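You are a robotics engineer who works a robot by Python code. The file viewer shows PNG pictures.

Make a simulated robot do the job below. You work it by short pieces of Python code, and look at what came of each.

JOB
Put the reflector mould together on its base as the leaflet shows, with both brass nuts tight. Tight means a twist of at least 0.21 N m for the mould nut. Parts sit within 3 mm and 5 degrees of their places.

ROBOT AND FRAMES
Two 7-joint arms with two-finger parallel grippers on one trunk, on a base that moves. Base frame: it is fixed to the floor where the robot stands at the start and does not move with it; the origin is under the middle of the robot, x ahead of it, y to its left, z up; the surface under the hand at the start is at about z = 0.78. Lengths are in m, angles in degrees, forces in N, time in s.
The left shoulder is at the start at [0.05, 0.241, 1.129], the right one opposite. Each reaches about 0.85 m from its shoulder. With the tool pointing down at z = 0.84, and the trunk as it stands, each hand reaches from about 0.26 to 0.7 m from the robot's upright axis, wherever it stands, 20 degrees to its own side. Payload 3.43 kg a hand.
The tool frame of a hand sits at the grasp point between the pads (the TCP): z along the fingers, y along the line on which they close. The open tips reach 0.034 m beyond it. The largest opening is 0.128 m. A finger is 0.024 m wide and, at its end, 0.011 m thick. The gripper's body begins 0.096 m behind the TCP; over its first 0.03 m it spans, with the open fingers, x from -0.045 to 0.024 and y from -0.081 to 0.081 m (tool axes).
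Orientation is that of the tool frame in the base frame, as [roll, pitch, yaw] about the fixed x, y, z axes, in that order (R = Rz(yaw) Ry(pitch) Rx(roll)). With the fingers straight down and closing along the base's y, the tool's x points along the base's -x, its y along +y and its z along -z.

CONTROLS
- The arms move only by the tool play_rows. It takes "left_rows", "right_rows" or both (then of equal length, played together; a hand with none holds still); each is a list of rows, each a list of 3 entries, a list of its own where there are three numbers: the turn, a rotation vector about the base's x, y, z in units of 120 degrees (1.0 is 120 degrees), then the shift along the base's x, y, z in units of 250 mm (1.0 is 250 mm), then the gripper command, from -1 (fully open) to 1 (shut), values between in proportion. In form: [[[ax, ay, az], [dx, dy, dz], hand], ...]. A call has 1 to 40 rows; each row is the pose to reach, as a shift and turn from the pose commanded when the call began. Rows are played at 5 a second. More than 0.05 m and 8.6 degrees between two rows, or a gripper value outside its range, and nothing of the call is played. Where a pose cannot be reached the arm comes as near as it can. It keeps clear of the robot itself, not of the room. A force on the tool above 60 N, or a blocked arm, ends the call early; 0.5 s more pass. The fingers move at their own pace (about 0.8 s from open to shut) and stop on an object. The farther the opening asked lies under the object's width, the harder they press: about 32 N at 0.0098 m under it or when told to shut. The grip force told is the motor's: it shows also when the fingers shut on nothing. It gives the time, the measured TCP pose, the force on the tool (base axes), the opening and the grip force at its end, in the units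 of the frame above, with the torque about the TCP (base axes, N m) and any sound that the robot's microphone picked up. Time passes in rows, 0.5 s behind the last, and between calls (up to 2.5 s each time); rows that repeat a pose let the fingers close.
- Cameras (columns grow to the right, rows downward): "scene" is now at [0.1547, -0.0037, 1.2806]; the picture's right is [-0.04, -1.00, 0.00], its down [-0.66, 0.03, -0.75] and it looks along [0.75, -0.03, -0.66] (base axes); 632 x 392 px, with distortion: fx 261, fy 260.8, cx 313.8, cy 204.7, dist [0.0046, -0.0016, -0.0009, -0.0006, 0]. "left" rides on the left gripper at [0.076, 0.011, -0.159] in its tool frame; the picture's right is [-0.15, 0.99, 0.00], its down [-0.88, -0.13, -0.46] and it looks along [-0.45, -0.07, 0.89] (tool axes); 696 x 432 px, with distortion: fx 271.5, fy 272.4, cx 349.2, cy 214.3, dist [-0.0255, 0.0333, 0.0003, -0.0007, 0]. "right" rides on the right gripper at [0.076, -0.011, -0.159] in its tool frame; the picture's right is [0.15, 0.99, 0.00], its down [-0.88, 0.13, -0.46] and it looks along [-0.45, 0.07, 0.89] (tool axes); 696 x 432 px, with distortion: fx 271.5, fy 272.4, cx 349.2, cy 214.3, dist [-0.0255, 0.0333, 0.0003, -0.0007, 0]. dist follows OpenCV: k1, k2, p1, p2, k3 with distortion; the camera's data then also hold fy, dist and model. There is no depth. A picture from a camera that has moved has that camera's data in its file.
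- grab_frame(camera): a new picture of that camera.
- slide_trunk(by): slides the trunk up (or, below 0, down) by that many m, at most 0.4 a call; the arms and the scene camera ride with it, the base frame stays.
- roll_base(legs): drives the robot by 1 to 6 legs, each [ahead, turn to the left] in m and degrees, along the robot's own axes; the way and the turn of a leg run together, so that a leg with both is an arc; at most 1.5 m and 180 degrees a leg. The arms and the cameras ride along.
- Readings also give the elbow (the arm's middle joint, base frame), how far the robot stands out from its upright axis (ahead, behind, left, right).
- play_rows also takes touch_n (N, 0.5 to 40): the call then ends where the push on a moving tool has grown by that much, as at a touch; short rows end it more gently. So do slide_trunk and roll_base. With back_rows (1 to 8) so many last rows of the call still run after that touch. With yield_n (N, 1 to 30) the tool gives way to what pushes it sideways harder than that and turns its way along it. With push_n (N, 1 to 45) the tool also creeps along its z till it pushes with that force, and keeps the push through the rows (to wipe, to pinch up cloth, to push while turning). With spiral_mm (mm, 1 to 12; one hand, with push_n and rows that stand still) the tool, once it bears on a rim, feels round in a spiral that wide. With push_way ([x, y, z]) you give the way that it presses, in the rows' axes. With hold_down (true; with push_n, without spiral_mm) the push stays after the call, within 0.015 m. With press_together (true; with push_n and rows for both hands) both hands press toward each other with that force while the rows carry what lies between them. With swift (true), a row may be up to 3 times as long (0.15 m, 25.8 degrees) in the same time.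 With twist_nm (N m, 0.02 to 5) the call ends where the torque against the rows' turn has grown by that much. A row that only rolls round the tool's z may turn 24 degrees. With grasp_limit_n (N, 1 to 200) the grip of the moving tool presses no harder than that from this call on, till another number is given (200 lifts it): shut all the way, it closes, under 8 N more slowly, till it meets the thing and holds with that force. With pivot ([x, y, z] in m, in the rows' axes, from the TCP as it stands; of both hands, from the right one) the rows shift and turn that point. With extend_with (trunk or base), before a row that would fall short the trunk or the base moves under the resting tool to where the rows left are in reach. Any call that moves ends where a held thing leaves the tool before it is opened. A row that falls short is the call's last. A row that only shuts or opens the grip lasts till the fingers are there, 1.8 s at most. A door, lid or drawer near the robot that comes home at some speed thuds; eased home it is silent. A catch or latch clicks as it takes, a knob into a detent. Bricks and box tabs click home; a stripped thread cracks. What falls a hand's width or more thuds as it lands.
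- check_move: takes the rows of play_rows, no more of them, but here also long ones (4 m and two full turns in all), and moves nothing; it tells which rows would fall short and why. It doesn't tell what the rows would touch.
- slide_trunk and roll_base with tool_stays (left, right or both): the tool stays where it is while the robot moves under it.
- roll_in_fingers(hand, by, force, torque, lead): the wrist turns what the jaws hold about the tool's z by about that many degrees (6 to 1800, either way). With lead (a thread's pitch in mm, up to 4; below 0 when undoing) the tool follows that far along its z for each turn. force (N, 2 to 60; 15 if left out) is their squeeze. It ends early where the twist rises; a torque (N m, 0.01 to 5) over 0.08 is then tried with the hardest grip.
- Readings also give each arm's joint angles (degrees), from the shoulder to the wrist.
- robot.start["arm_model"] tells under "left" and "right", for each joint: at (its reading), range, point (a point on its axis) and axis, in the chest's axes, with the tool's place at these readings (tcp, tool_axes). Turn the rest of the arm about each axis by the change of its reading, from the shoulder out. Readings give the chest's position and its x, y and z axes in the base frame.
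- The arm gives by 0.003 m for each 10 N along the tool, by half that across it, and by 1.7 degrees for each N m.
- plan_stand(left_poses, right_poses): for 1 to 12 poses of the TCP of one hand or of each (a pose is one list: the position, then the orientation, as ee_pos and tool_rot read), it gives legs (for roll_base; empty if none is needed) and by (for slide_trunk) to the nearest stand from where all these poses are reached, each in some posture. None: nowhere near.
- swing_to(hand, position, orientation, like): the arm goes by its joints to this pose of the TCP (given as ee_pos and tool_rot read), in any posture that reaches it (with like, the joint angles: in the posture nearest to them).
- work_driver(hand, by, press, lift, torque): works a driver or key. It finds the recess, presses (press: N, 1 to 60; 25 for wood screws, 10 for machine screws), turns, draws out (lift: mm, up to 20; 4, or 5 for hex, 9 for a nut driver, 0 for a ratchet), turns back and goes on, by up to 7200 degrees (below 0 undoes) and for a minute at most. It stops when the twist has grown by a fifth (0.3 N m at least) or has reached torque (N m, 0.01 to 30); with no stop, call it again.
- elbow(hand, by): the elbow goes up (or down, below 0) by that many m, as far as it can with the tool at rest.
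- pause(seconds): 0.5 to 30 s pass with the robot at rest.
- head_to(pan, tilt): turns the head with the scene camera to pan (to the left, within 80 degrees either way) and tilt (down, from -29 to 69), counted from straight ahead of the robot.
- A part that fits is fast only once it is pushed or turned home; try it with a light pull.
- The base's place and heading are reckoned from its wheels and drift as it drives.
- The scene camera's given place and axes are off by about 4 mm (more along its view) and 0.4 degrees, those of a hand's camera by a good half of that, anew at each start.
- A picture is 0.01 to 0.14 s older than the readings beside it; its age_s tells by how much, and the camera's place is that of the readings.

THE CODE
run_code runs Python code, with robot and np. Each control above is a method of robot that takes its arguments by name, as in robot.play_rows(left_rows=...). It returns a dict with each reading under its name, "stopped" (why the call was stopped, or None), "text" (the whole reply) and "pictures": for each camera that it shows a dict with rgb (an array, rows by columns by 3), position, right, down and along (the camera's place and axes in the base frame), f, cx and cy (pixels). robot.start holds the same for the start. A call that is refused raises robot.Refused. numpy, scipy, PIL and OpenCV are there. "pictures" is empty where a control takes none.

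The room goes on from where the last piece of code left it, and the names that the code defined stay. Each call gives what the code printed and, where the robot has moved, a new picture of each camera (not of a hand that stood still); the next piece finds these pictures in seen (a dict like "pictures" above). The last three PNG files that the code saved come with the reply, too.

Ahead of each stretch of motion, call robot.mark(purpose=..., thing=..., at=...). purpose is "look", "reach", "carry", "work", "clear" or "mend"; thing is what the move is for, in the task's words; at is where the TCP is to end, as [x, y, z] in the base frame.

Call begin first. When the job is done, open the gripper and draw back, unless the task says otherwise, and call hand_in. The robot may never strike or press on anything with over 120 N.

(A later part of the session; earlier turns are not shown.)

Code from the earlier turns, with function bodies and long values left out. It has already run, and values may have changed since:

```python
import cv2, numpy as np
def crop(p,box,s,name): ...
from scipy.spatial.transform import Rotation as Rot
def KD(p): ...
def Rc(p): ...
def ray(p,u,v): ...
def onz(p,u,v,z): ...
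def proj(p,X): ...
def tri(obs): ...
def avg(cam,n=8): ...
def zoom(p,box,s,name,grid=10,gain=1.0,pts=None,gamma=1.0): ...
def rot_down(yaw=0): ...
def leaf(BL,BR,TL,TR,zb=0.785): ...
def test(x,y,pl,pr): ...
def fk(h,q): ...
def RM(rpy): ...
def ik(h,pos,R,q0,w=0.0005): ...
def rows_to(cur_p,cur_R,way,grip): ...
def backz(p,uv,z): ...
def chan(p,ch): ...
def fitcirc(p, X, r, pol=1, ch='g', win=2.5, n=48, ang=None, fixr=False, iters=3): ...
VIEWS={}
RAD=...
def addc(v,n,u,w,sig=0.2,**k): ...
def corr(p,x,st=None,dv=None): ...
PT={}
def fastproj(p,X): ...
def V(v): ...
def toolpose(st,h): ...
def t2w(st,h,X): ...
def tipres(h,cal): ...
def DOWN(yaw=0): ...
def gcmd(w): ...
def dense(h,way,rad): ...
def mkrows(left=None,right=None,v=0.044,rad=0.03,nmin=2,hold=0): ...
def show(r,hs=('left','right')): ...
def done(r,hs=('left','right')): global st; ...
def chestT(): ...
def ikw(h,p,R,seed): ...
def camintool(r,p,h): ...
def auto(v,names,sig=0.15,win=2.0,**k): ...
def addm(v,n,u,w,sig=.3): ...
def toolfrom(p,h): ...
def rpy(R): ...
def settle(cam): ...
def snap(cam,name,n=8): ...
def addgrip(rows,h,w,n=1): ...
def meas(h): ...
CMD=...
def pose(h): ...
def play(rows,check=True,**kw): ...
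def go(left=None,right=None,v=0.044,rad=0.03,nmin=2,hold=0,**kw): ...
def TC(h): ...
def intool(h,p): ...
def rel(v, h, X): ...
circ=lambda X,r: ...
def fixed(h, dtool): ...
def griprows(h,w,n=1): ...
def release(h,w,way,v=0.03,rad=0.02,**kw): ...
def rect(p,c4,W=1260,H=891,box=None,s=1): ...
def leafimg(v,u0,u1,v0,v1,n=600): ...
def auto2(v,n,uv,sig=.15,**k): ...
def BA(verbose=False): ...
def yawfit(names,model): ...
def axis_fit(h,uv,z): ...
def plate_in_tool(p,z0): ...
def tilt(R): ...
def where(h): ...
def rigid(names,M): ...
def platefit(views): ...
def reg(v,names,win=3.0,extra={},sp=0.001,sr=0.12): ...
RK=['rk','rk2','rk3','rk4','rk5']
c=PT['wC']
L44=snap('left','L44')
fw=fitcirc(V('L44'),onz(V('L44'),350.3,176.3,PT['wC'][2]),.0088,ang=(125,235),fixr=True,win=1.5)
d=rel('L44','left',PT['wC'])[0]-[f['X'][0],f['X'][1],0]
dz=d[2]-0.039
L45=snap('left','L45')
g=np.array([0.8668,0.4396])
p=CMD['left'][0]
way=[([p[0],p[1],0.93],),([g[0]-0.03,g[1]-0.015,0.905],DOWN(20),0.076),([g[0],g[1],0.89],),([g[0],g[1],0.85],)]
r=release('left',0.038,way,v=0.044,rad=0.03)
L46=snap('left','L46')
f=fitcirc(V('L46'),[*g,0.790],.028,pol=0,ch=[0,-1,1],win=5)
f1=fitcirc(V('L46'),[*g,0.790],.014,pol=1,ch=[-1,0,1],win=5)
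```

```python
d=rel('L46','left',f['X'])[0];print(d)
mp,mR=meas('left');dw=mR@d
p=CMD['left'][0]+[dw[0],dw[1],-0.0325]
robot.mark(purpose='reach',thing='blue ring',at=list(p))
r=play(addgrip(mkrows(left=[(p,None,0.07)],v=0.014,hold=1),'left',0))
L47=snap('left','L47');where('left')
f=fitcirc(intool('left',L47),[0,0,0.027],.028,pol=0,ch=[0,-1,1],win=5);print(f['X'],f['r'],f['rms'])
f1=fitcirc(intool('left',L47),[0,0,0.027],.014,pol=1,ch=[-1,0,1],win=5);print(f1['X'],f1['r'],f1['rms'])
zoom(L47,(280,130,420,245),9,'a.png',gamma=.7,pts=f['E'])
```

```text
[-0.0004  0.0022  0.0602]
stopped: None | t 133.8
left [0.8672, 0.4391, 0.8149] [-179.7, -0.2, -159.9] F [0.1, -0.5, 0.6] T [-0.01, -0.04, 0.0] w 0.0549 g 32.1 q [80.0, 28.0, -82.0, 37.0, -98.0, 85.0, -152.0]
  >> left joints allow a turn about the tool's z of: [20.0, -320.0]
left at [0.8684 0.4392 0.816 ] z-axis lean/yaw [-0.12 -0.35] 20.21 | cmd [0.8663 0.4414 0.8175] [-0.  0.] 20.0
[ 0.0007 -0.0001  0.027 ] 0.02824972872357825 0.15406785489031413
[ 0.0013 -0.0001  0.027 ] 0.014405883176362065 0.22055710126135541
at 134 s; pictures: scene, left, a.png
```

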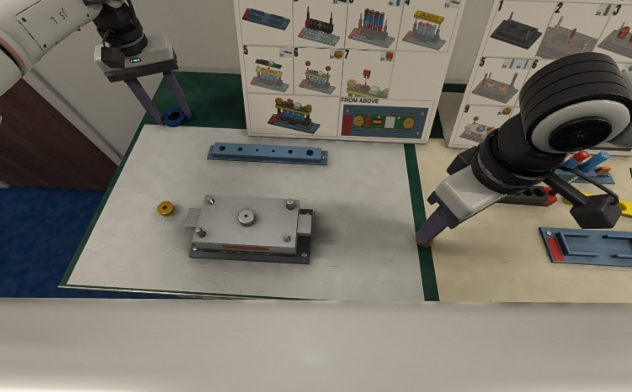

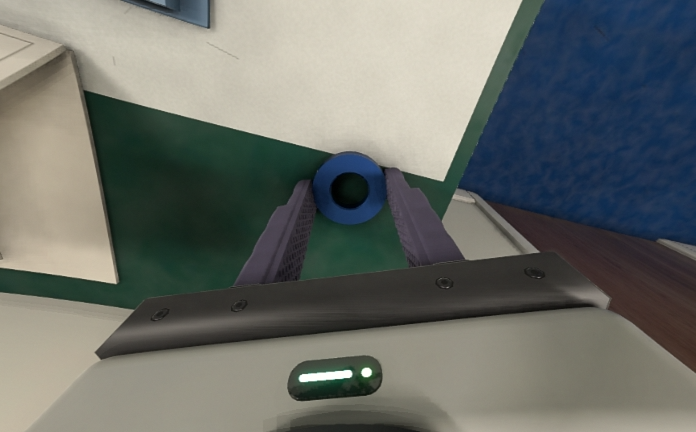

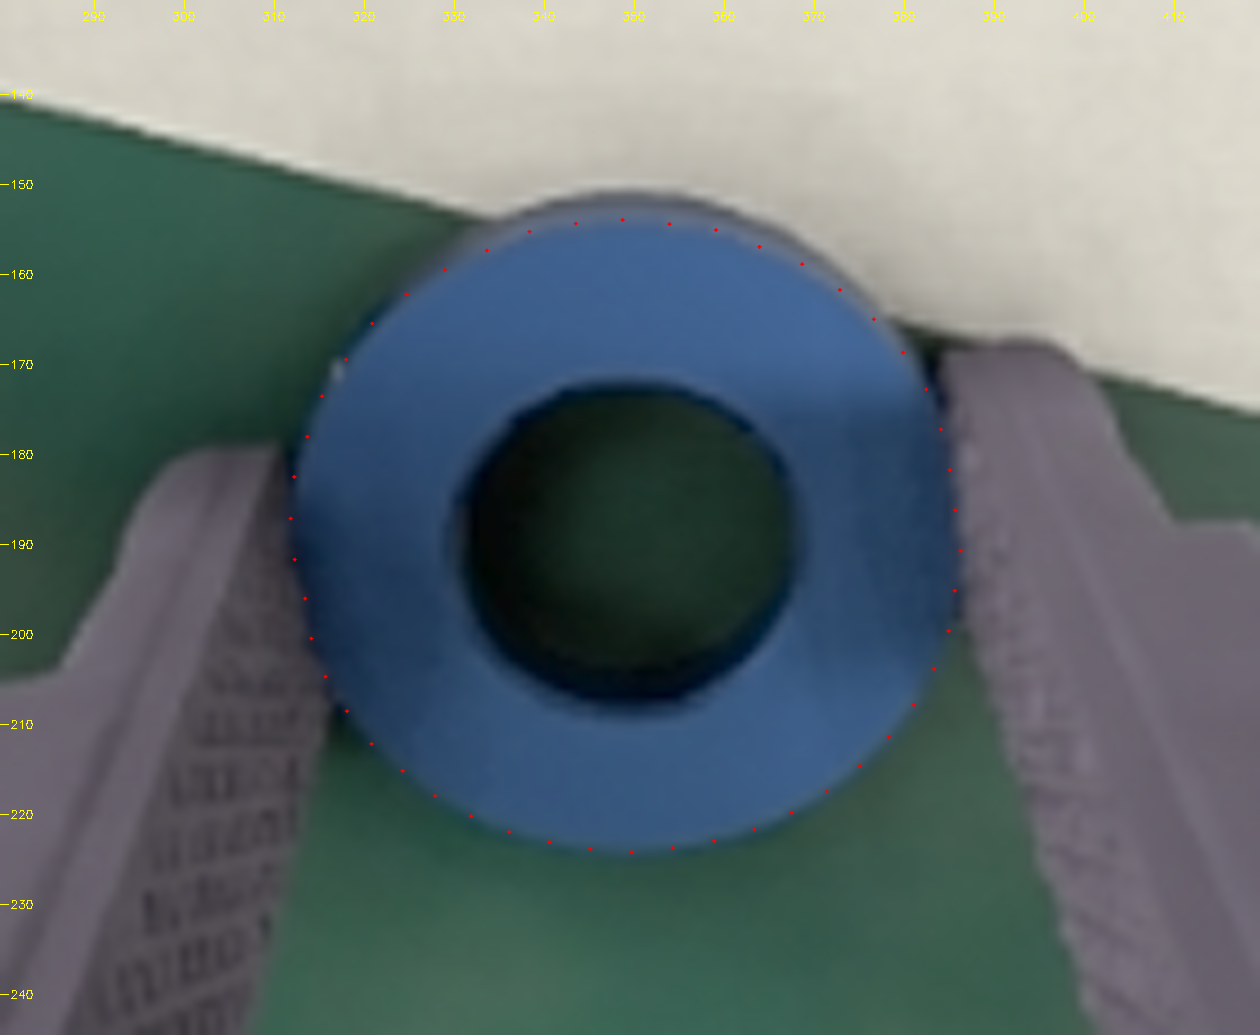

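```python
c=PT['wC'];p=CMD['left'][0]
robot.mark(purpose='carry',thing='blue ring',at=[c[0],c[1],0.901])
r=go(left=[([p[0],p[1],0.90],),([0.72,0.32,0.925],DOWN(10)),([c[0],c[1]+0.002,0.925],DOWN(-2.4)),([c[0],c[1]+0.002,0.901],)],rad=0.04,v=0.044)
L48=snap('left','L48');where('left')
f=fitcirc(intool('left',L48),[0.001,0,0.0255],.028,pol=0,ch=[-1,0,1],win=3);print(f['X'],f['r'],f['rms'])
zoom(L48,(230,110,470,250),5,'a.png',gamma=.9,pts=proj(V('L48'),[PT[n] for n in('gFL','gBR','sBL','sFR')]+[c+[0,0,.016]]))
zoom(L48,(305,145,395,230),12,'b.png',gamma=.9,pts=f['E'])
```

```text
stopped: None | t 136.8
left [0.5712, 0.206, 0.8979] [-180.0, -0.3, 177.8] F [-0.2, -0.2, -0.9] T [-0.02, 0.01, -0.02] w 0.0549 g 31.8 q [84.0, 36.0, -82.0, 127.0, -91.0, 96.0, -93.0]
  >> left joints allow a turn about the tool's z of: [80.0, -260.0]
left at [0.5711 0.2061 0.8999] z-axis lean/yaw [-0.22 -0.09] -2.16 | cmd [0.5694 0.2091 0.901 ] [0. 0.] -2.4
[ 0.0014 -0.      0.0255] 0.027816172185693634 0.15470588687477277
at 137 s; pictures: scene, left, a.png, b.png
```

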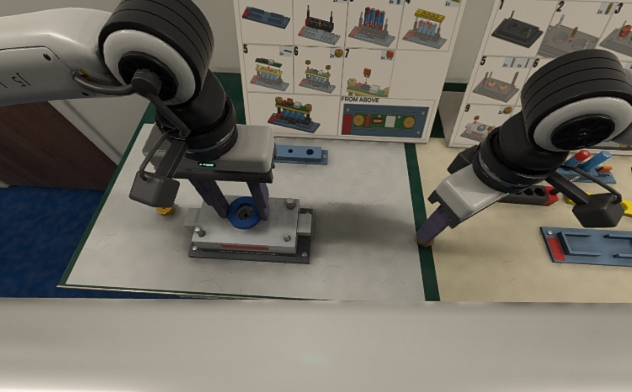

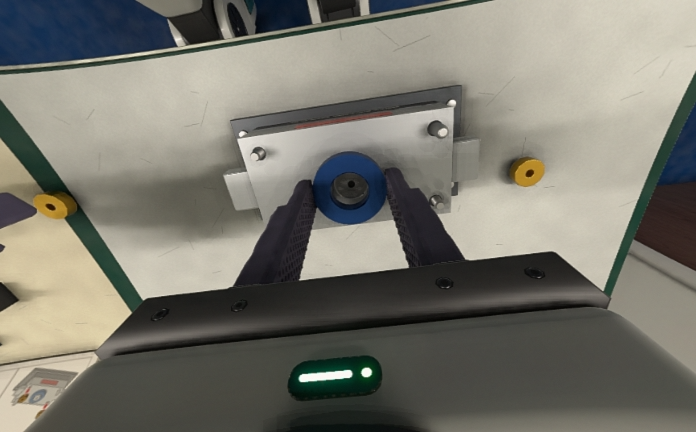

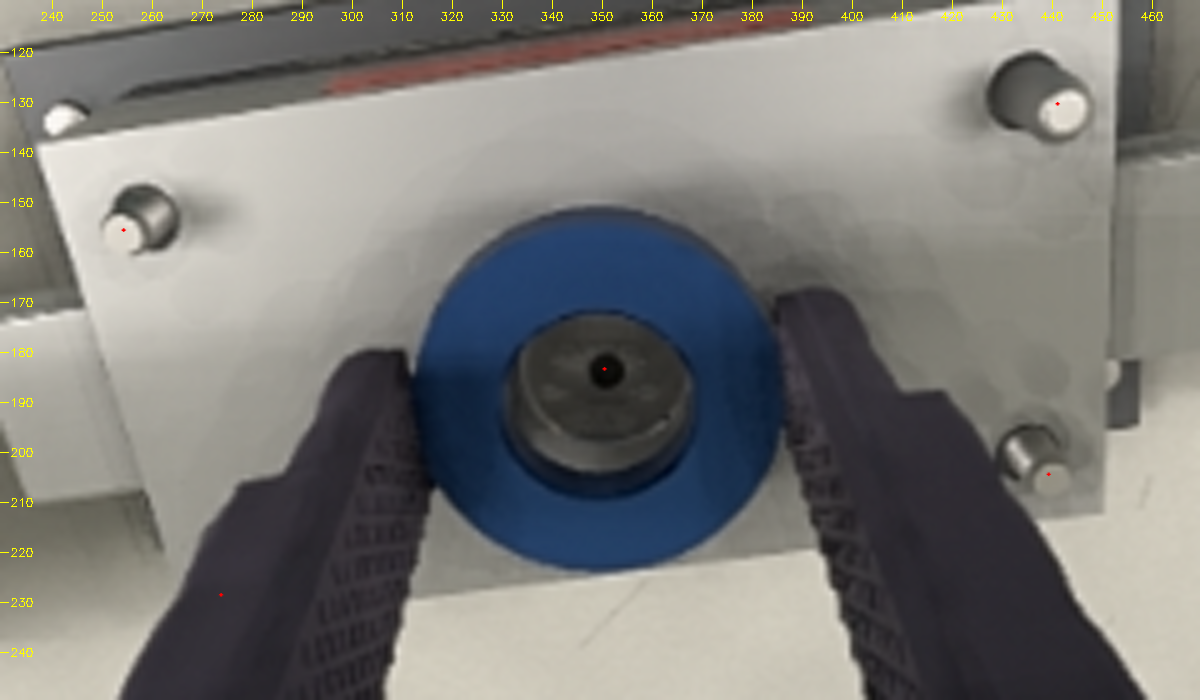

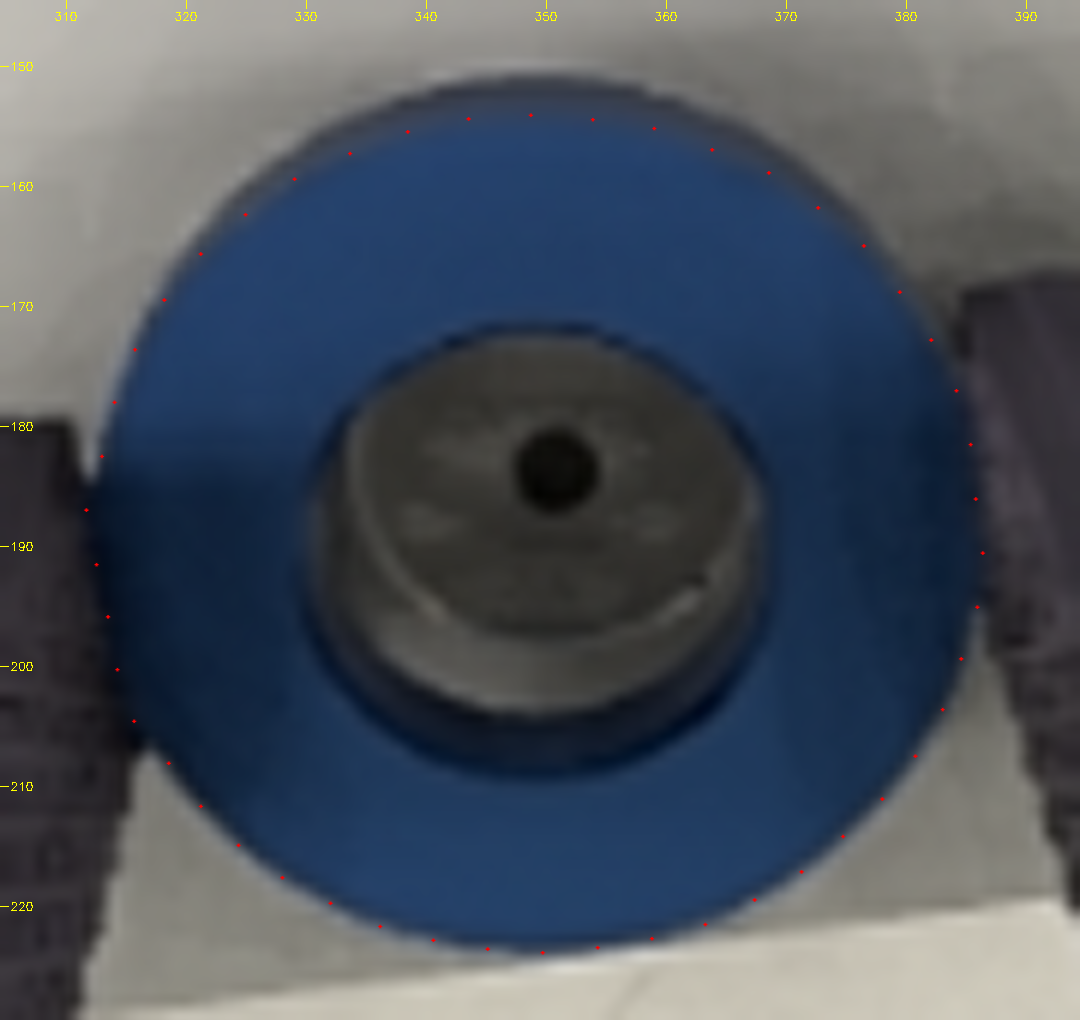

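```python
PT['bT']=PT['wC']+[0,0,.0155];RAD['bT']=.0028
reg('L48',['nutL','nutR','bT'],extra=dict(sFR=(254.2,156.4),sBL=(439.5,204.9)))
fb=fitcirc(V('L48'),PT['bT'],.0028);db=rel('L48','left',fb['X'])[0];print(db)
d=db-[0.001,0,0];p=fixed('left',d);dz=db[2]+0.0155-0.036
robot.mark(purpose='carry',thing='blue ring',at=list(p+[0,0,-dz]))
r=go(left=[(p+[0,0,-0.002],),(p+[0,0,-dz-0.004],)],v=0.004,rad=0.001,touch_n=10)
if r['stopped']: CMD['left']=(np.r_[p[:2],CMD['left'][0][2]],DOWN(-2.4))
L49=snap('left','L49');where('left');reg('L49',['nutL','nutR','bT'],win=4)
print('plate in tool',rel('L49','left',PT['wC']))
zoom(L49,(300,145,400,230),10,'a.png',gamma=.9)
```

```text
reg L48 ['sFR', 'sBL', 'nutL', 'nutR', 'bT'] dv [-0.4 -0.4 -0.6] [0.07 0.   0.02] max res 0.19
[0.0012 0.0013 0.0408]
stopped: None | t 138.7
left [0.5713, 0.2078, 0.8784] [-179.7, -0.2, 177.9] F [0.2, 1.9, 8.0] T [-0.13, 0.14, 0.02] w 0.0549 g 32.3 q [82.0, 37.0, -84.0, 127.0, -94.0, 94.0, -93.0]
  >> left joints allow a turn about the tool's z of: [80.0, -270.0]
left at [0.5707 0.2075 0.8796] z-axis lean/yaw [-0.12 -0.25] -2.14 | cmd [0.5693 0.2104 0.8767] [0. 0.] -2.4
reg L49 ['nutL', 'nutR', 'bT'] dv [ 0.1 -0.   0. ] [0.04 0.08 0.01] max res 0.16
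plate in tool [[ 0.001  -0.0004  0.0365]]
at 139 s; pictures: scene, left, a.png
```

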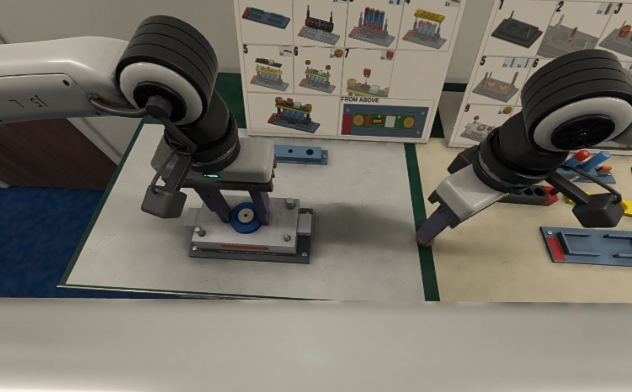

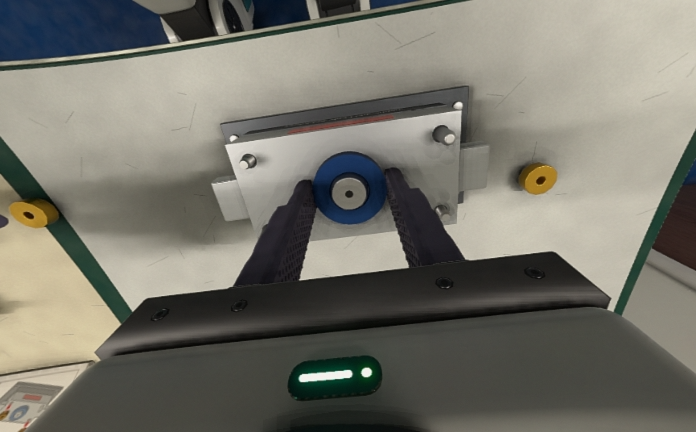

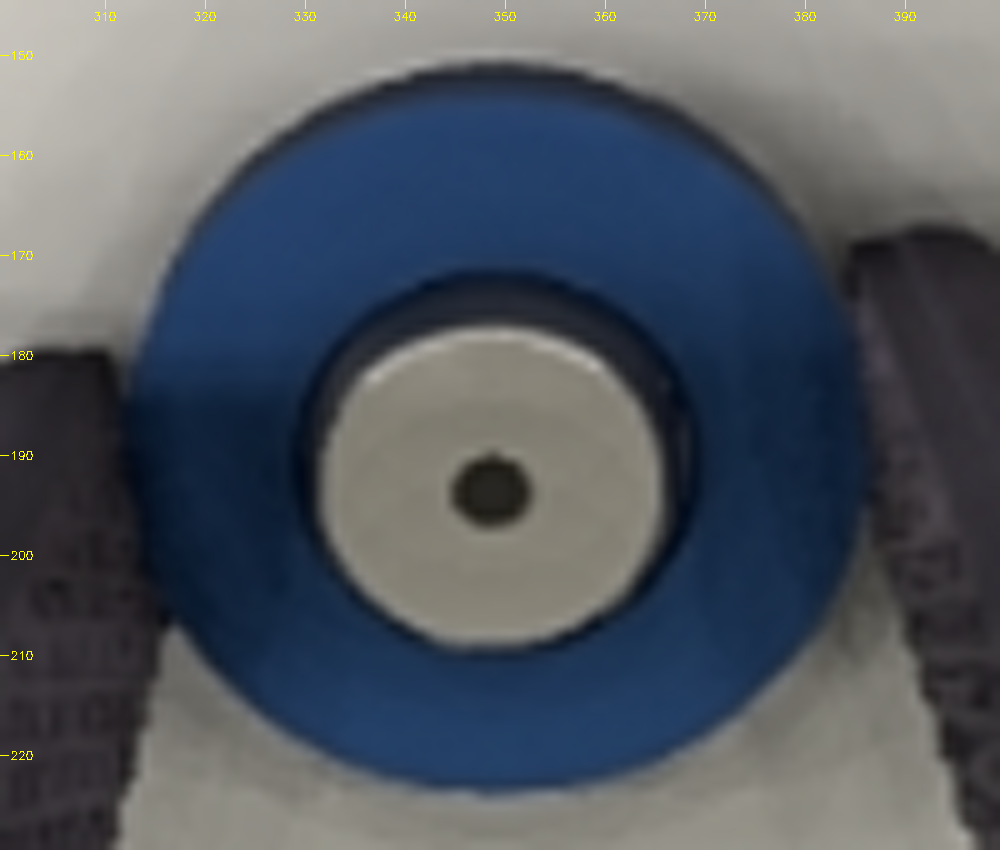

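```python
def flats(p,X,ang=None):
    f=fitcirc(p,X,.015,pol=-1,ch=[1,0.3,-1.3],win=3,n=144,ang=ang);W=backz(p,f['E'],f['X'][2])-f['X'];a=np.arctan2(W[:,1],W[:,0]);rr=np.hypot(W[:,0],W[:,1])-f['r']
    rr=np.clip(rr,-4e-4,4e-4);out={}
    for k in(8,10,12,14,16): z=(rr*np.exp(1j*k*a)).mean();out[k]=(round(abs(z)*2e3,2),round(float(np.degrees(np.angle(-z))/k),1))
    print('r',round(f['r']*1e3,2),'X',f['X'],'flat normal dirs',out);return f,out
for v in('L36','L41','L11','L48'): flats(V(v),PT['nutL'])
for v in('R41','R19','R38'):
    if v in VIEWS: flats(V(v),PT['nutR'])
```

```text
r 14.65 X [0.6139 0.387  0.7951] flat normal dirs {8: (np.float64(0.02), -16.5), 10: (np.float64(0.02), 1.7), 12: (np.float64(0.11), 5.4), 14: (np.float64(0.03), -3.3), 16: (np.float64(0.0), -9.1)}
r 14.6 X [0.6139 0.387  0.7951] flat normal dirs {8: (np.float64(0.0), 17.8), 10: (np.float64(0.0), -7.3), 12: (np.float64(0.11), 5.1), 14: (np.float64(0.02), -6.3), 16: (np.float64(0.02), -7.7)}
r 14.53 X [0.6141 0.387  0.7951] flat normal dirs {8: (np.float64(0.03), 13.7), 10: (np.float64(0.05), 7.8), 12: (np.float64(0.1), 4.7), 14: (np.float64(0.02), -7.0), 16: (np.float64(0.01), 2.5)}
r 14.58 X [0.614  0.3864 0.7951] flat normal dirs {8: (np.float64(0.03), -2.2), 10: (np.float64(0.03), -12.3), 12: (np.float64(0.13), 4.7), 14: (np.float64(0.03), 9.3), 16: (np.float64(0.01), -9.7)}
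r 14.69 X [ 0.5603 -0.1175  0.7951] flat normal dirs {8: (np.float64(0.04), -14.4), 10: (np.float64(0.03), -6.3), 12: (np.float64(0.12), -2.4), 14: (np.float64(0.02), -12.6), 16: (np.float64(0.01), -1.6)}
r 14.68 X [ 0.5605 -0.1162  0.7951] flat normal dirs {8: (np.float64(0.02), -17.2), 10: (np.float64(0.04), -5.7), 12: (np.float64(0.12), -3.0), 14: (np.float64(0.02), 8.1), 16: (np.float64(0.03), -8.8)}
r 14.61 X [ 0.5604 -0.1163  0.7951] flat normal dirs {8: (np.float64(0.06), -11.6), 10: (np.float64(0.02), -4.3), 12: (np.float64(0.16), -3.4), 14: (np.float64(0.02), 3.7), 16: (np.float64(0.01), -11.0)}
at 139 s; pictures: none, as the robot has not moved
```

```python
n=np.array([0.614,0.387]);p=CMD['left'][0]
robot.mark(purpose='reach',thing='left brass nut',at=[n[0],n[1],0.85])
r=release('left',0.068,[([p[0],p[1],0.925],),([n[0],n[1],0.92],DOWN(65),0.046),([n[0],n[1],0.85],)],v=0.044,rad=0.025)
L50=snap('left','L50');S50=snap('scene','S50');where('left')
f,o=flats(V('L50'),PT['nutL']);f1=fitcirc(V('L50'),PT['nutL'],.0044,win=4);print(f1['X'],f1['r'],f1['rms'])
d=rel('L50','left',f['X'])[0];print(d)
zoom(L50,(300,130,400,220),10,'a.png',gamma=.9)
zoom(S50,(175,180,325,275),8,'b.png',gamma=.7)
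```

```text
stopped: None | t 143.3
left [0.6138, 0.386, 0.8495] [-179.7, -0.1, -114.6] F [0.5, 0.1, 0.3] T [0.0, 0.01, -0.03] w 0.0461 g 0.0 q [76.0, 68.0, -82.0, 122.0, -98.0, 88.0, -61.0]
  >> left joints allow a turn about the tool's z of: [110.0, -230.0]
left at [0.6137 0.3855 0.8502] z-axis lean/yaw [ 0.25 -0.18] 65.52 | cmd [0.614 0.387 0.85 ] [-0.  0.] 65.0
r 14.5 X [0.6144 0.3861 0.7951] flat normal dirs {8: (np.float64(0.05), -12.5), 10: (np.float64(0.03), 16.8), 12: (np.float64(0.14), 4.5), 14: (np.float64(0.01), 12.0), 16: (np.float64(0.02), 3.3)}
[0.6144 0.3863 0.7951] 0.004432062374461508 0.10458897478853457
[-0.0009 -0.0001  0.055 ]
at 143 s; pictures: scene, left, a.png, b.png
```

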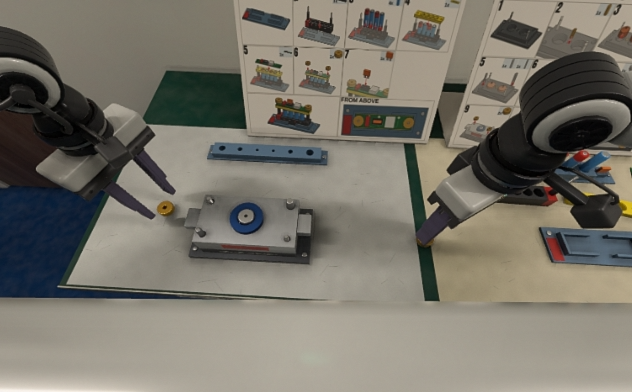

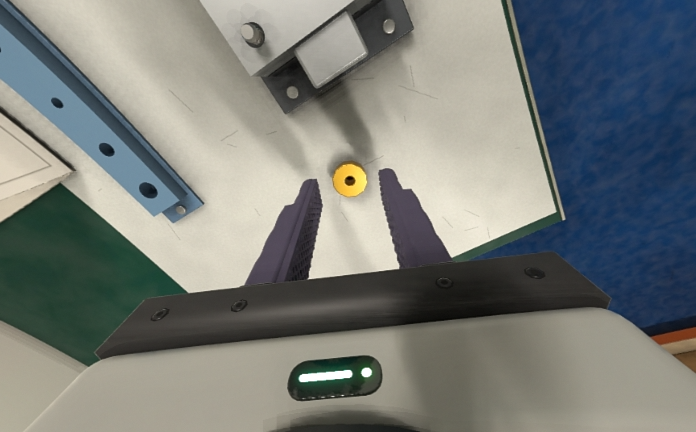

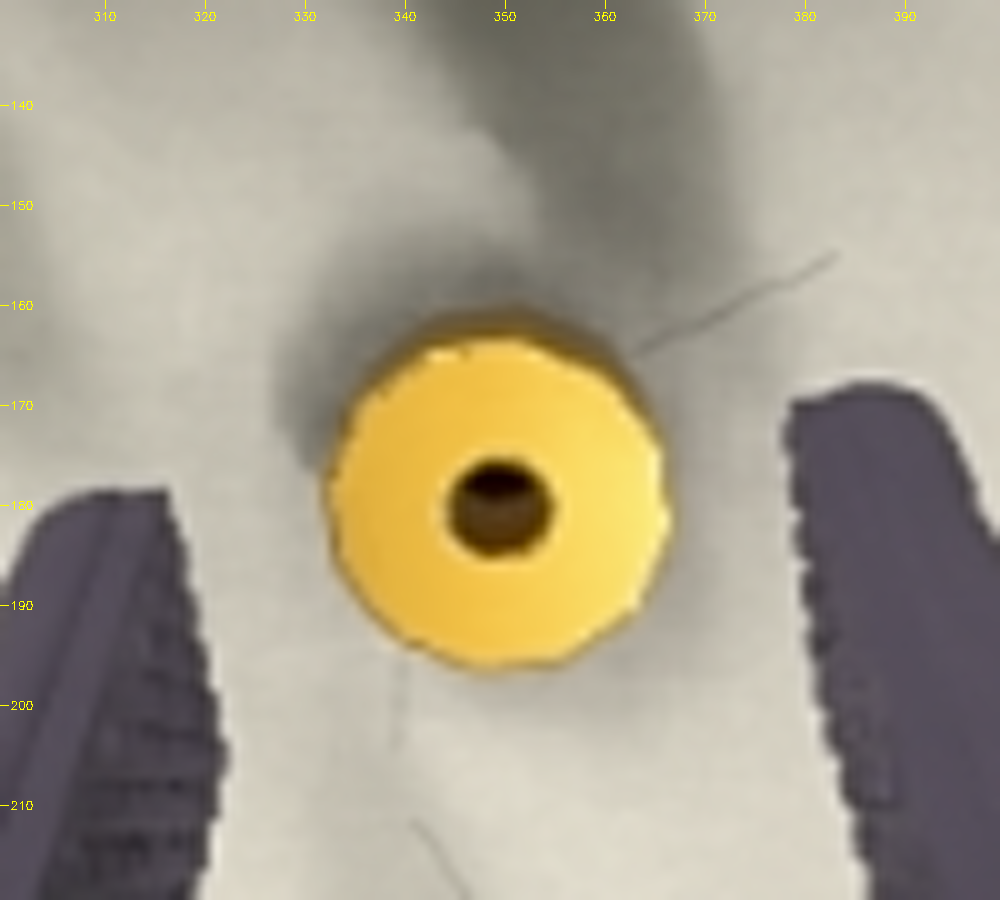

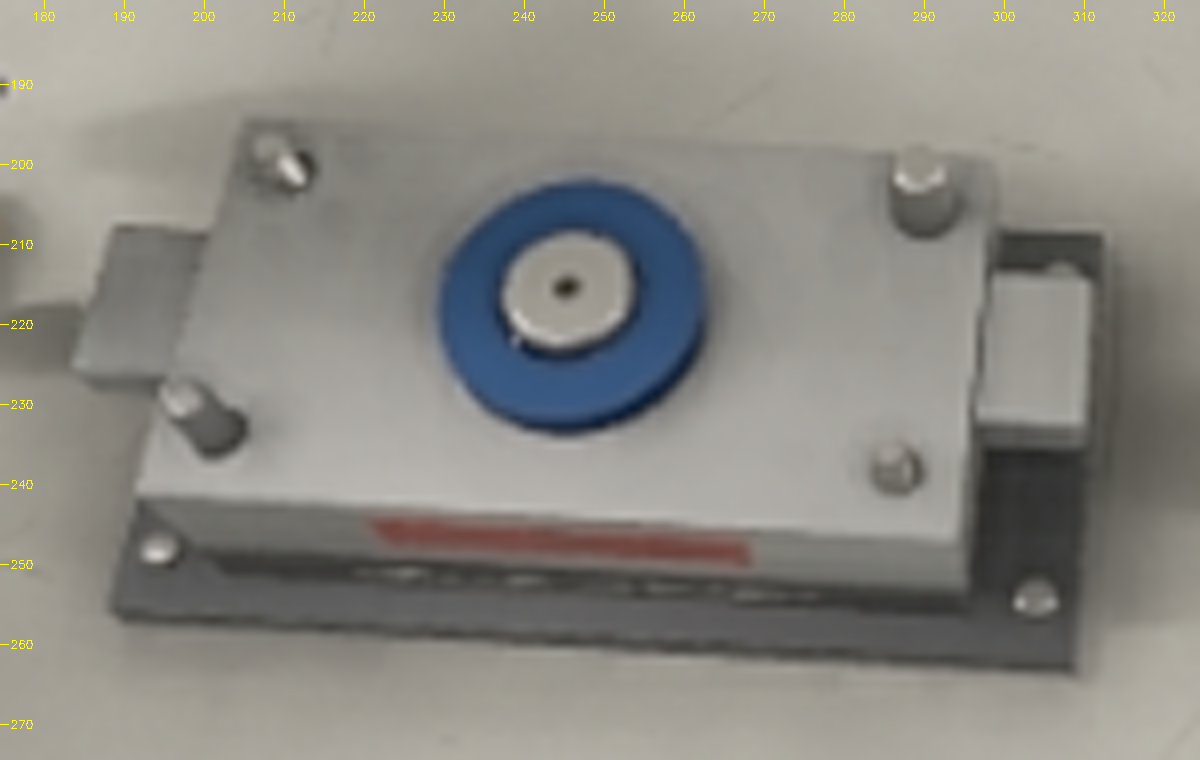

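```python
mp,mR=meas('left');dw=mR@d
p=CMD['left'][0]+[dw[0],dw[1],-0.030]
Rl=Rot.from_rotvec(np.radians([0.1,0.12,-0.6])).as_matrix()@CMD['left'][1]
robot.mark(purpose='reach',thing='left brass nut',at=list(p))
r=play(addgrip(mkrows(left=[(p,Rl,0.04)],v=0.014,hold=1),'left',0))
assert 0.025<r['left_width']<0.031
L51=snap('left','L51');where('left')
def nut_in_tool(h,p,z):
    T_=intool(h,p);f1=fitcirc(T_,[0,0,z],.0044,win=4);f=fitcirc(T_,f1['X'],.0145,pol=-1,ch=[1,0.3,-1.3],win=3,n=96);print('nut hole',f1['X'],round(f1['r']*1e3,2),round(f1['rms'],2),'outer',f['X'],round(f['r']*1e3,2),round(f['rms'],2));return f1,f
nut_in_tool('left',L51,0.025)
s=PT['sBL']
robot.mark(purpose='carry',thing='left brass nut',at=[s[0],s[1],0.902])
r=go(left=[([p[0],p[1],0.92],),([s[0],s[1]+0.001,0.92],),([s[0],s[1]+0.001,0.902],)],rad=0.03,v=0.04)
L52=snap('left','L52');where('left');nut_in_tool('left',L52,0.025)
zoom(L52,(220,10,500,250),5,'a.png',gamma=.9,pts=proj(V('L52'),[PT[n] for n in('gFL','gBR','sBL','sFR','bT')]))
zoom(L52,(315,155,385,220),14,'b.png',gamma=.7)
```

```text
stopped: None | t 145.3
left [0.615, 0.3842, 0.8199] [-179.8, -0.2, -115.5] F [-0.8, 0.1, -0.3] T [0.0, 0.01, -0.02] w 0.0284 g 32.1 q [72.0, 67.0, -84.0, 121.0, -101.0, 84.0, -62.0]
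  >> left joints allow a turn about the tool's z of: [110.0, -230.0]
left at [0.6144 0.385  0.8208] z-axis lean/yaw [ 0.15 -0.2 ] 64.55 | cmd [0.6147 0.3876 0.82  ] [-0.12  0.1 ] 64.4
nut hole [-0.0006 -0.0001  0.025 ] 4.43 0.22 outer [-0.0003 -0.      0.025 ] 14.54 0.23
stopped: None | t 147.3
left [0.6039, 0.2761, 0.9005] [-179.9, -0.2, -115.5] F [0.0, 0.0, 0.0] T [0.01, 0.01, 0.01] w 0.0284 g 32.4 q [85.0, 50.0, -81.0, 125.0, -90.0, 96.0, -41.0]
  >> left joints allow a turn about the tool's z of: [130.0, -210.0]
left at [0.6036 0.2757 0.9017] z-axis lean/yaw [ 0.23 -0.23] 64.62 | cmd [0.6024 0.2782 0.902 ] [-0.12  0.1 ] 64.4
nut hole [-0.0014 -0.0008  0.025 ] 3.44 0.64 outer [-0.0003 -0.      0.025 ] 14.51 0.22
at 147 s; pictures: scene, left, a.png, b.png
```

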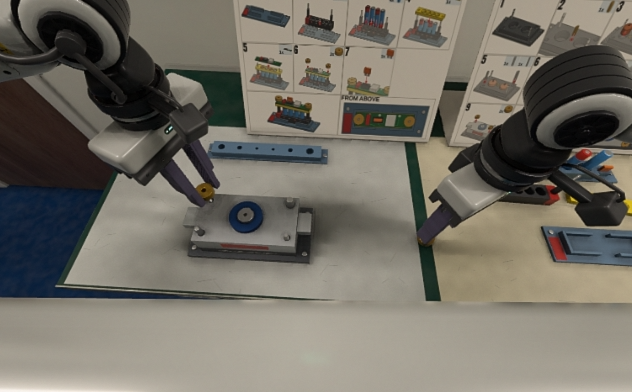

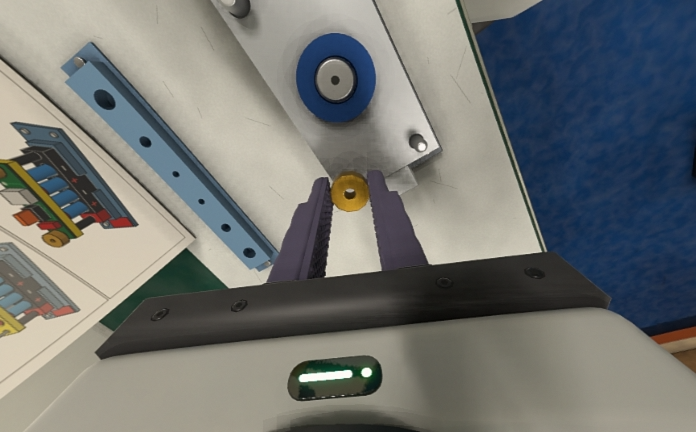

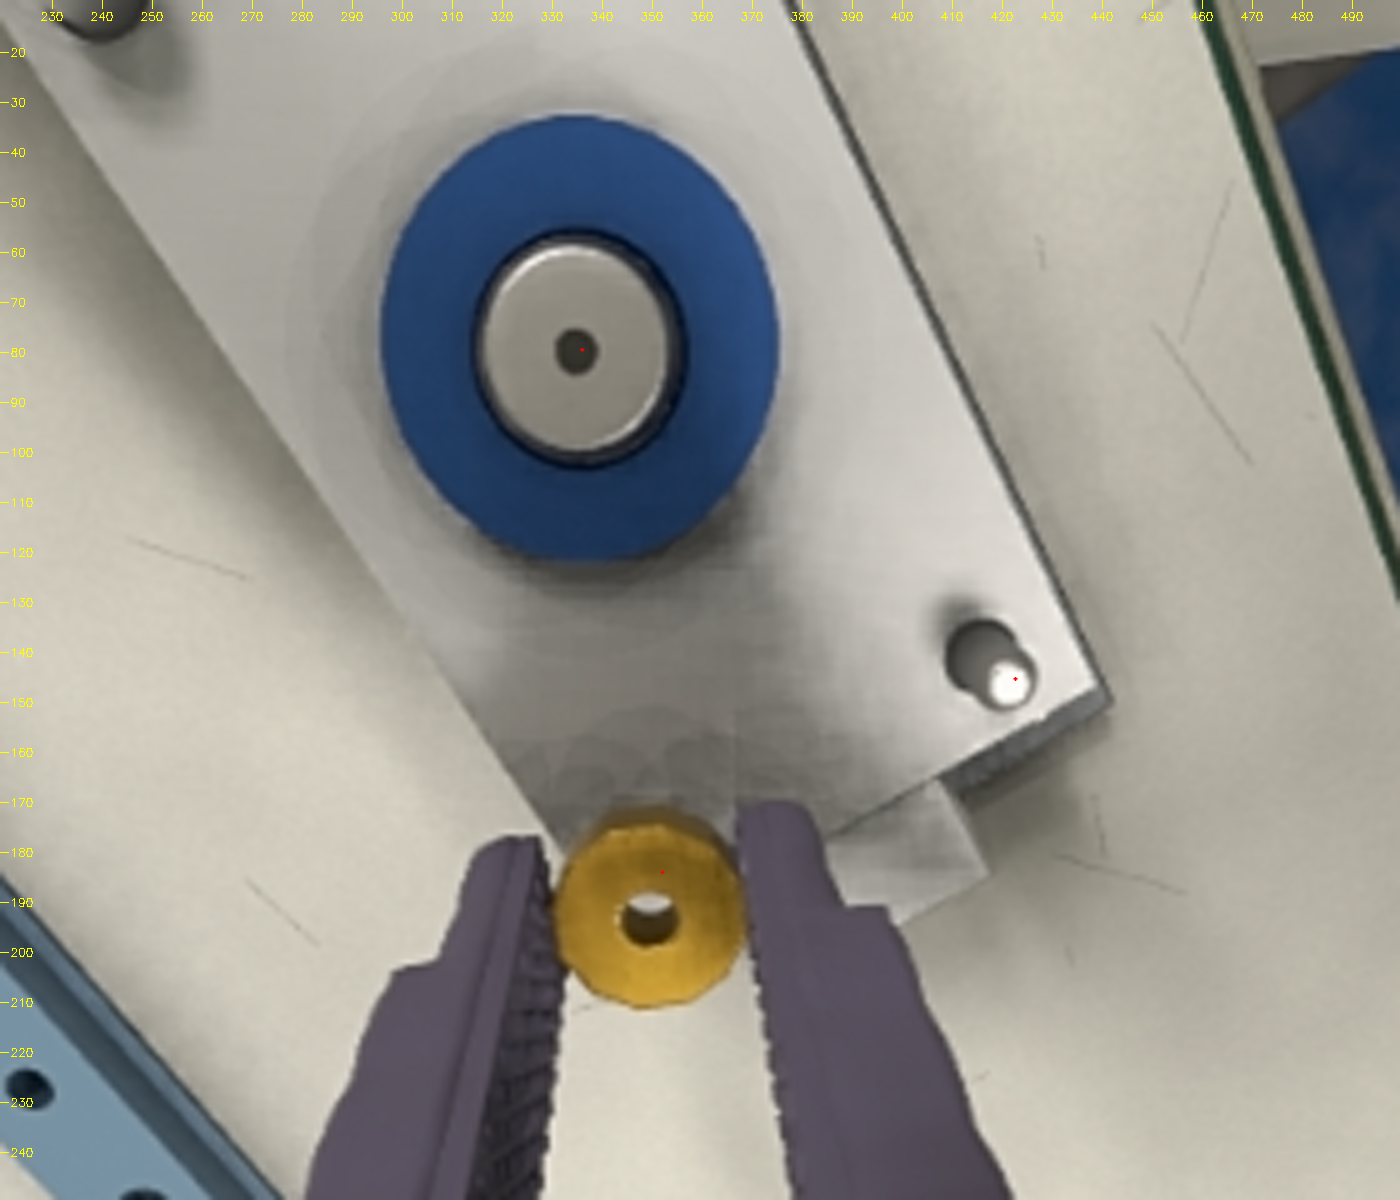

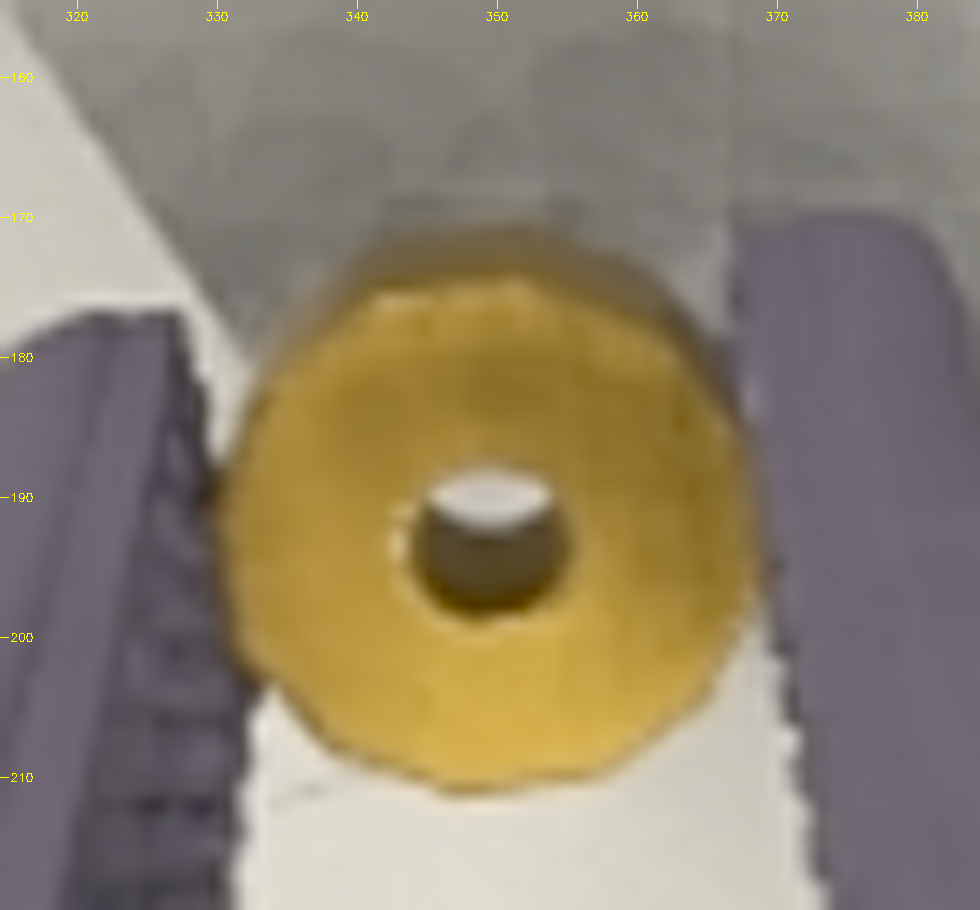

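```python
reg('L52',RK+['bT'],extra=dict(gFL=(421.3,146.5)))
ds=rel('L52','left',PT['sBL'])[0];print('stud in tool',ds)
d=ds-[-0.0004,0,0];p=fixed('left',d);gap=ds[2]-0.039;print(gap)
robot.mark(purpose='carry',thing='left brass nut',at=list(p+[0,0,-gap-0.005]))
r=go(left=[(p+[0,0,-0.003],),(p+[0,0,-gap-0.014],)],v=0.003,rad=0.001,touch_n=4)
if r['stopped']: CMD['left']=(np.r_[p[:2],CMD['left'][0][2]],Rl)
L53=snap('left','L53');where('left');reg('L53',RK+['bT'],win=4);nut_in_tool('left',L53,0.025)
print('stud in tool',rel('L53','left',PT['sBL']),'plate',rel('L53','left',PT['wC']))
zoom(L53,(315,155,385,220),14,'b.png',gamma=.7)
```

```text
reg L52 ['gFL', 'rk', 'rk2', 'rk3', 'rk4', 'rk5', 'bT'] dv [-1.1 -0.1 -0.3] [ 0.05 -0.03  0.07] max res 0.46
stud in tool [-0.0013  0.001   0.0455]
0.0065138769397775145
stopped: stopped in row 8 (left hand): the force on the tool changed by as much as was asked; the commanded pose now lies on the row's line, as far along as the tool got | t 149.4
left [0.6016, 0.277, 0.8869] [-179.8, -0.3, -115.5] F [-0.5, -1.9, 0.3] T [-0.07, 0.04, -0.02] w 0.0284 g 32.1 q [83.0, 50.0, -82.0, 125.0, -92.0, 94.0, -41.0]
  >> left joints allow a turn about the tool's z of: [130.0, -210.0]
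  >> stopped in row 8 (left hand): the force on the tool changed by as much as was asked; the commanded pose now lies on the row's line, as far along as the tool got
left at [0.6031 0.2763 0.8884] z-axis lean/yaw [-0.01 -0.42] 64.5 | cmd [0.6019 0.2794 0.8884] [-0.12  0.1 ] 64.4
reg L53 ['rk', 'rk2', 'rk3', 'rk4', 'rk5', 'bT'] dv [-0.8  0.5  0.1] [0.06 0.01 0.08] max res 0.13
nut hole [-0.0004 -0.0001  0.025 ] 4.3 0.14 outer [-0.0002 -0.      0.025 ] 14.53 0.21
stud in tool [[-0.0004 -0.0001  0.0326]] plate [[ 0.077  -0.0004  0.0461]]
at 149 s; pictures: scene, left, b.png
```

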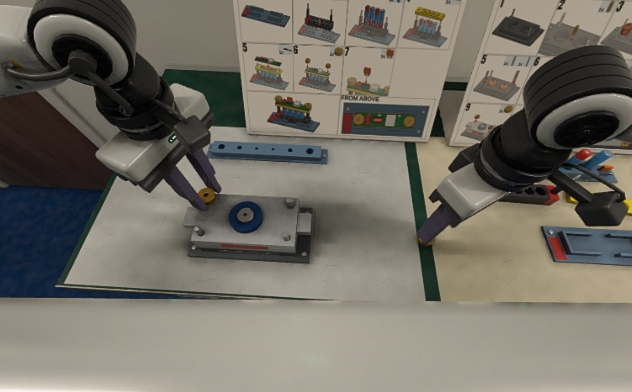

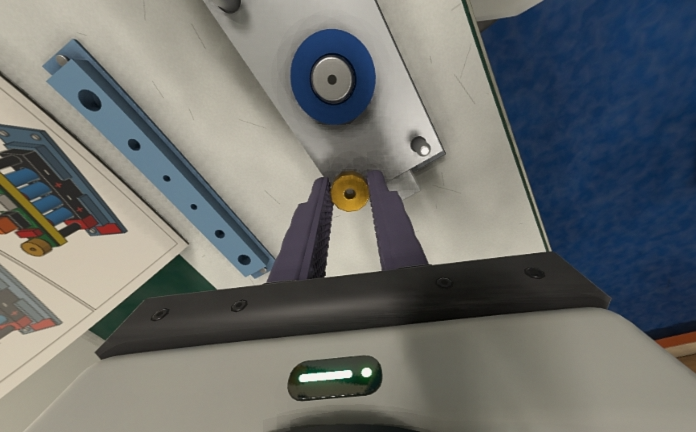

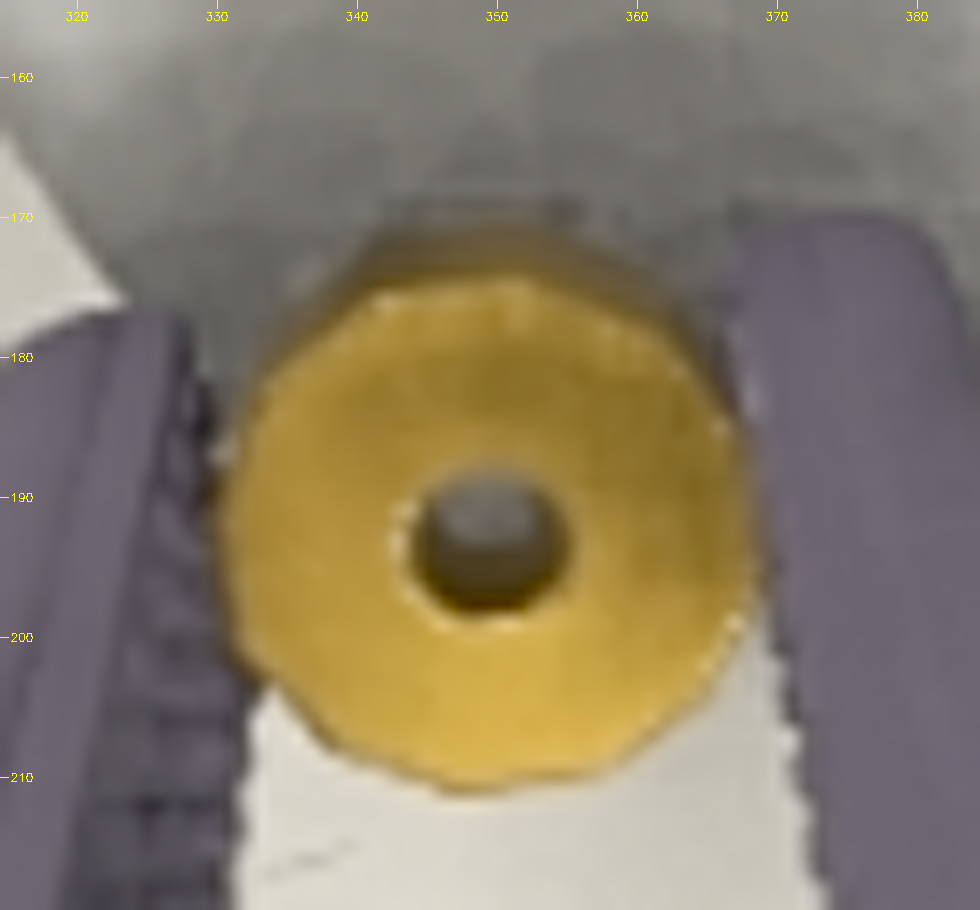

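```python
p=CMD['left'][0]
robot.mark(purpose='work',thing='left brass nut',at=[0.6024,0.2772,0.881])
r=done(robot.roll_in_fingers(hand='left',by=720,force=15,torque=0.32,lead=1.25),['left'])
print([k for k in r if k not in robot.start])
L54=snap('left','L54');S54=snap('scene','S54');R54=snap('right','R54');CMD['left']=meas('left');where('left')
reg('L54',RK+['bT'],win=4);f1,f=nut_in_tool('left',L54,0.025)
print('stud in tool',rel('L54','left',PT['sBL']),'plate',rel('L54','left',PT['wC']))
zoom(L54,(305,145,395,230),12,'b.png',gamma=.7)
```

```text
stopped: None | t 196.7
left [0.6032, 0.2773, 0.8846] [-179.9, -0.4, -115.7] F [0.4, 0.4, -0.1] T [0.02, -0.03, 0.01] w 0.0449 g 0.1 q [68.0, 47.0, -66.0, 125.0, -98.0, 105.0, -43.0]
  >> fingers rolled: 720.0
  >> strokes: 6
['left_mean force', 'right_mean force', 'fingers rolled', 'strokes']
left at [0.6039 0.2778 0.8862] z-axis lean/yaw [-0.07 -0.24] 64.2 | cmd [0.6039 0.2778 0.8862] [-0.07 -0.24] 64.2
reg L54 ['rk', 'rk2', 'rk3', 'rk4', 'rk5', 'bT'] dv [-1.2 -0.6 -0.1] [0.03 0.07 0.12] max res 0.14
nut hole [ 0.0001 -0.0001  0.025 ] 4.32 0.1 outer [0.0003 0.     0.025 ] 14.53 0.2
stud in tool [[ 0.     -0.0001  0.0301]] plate [[ 0.0774 -0.0008  0.0434]]
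at 197 s; pictures: scene, left, b.png
```

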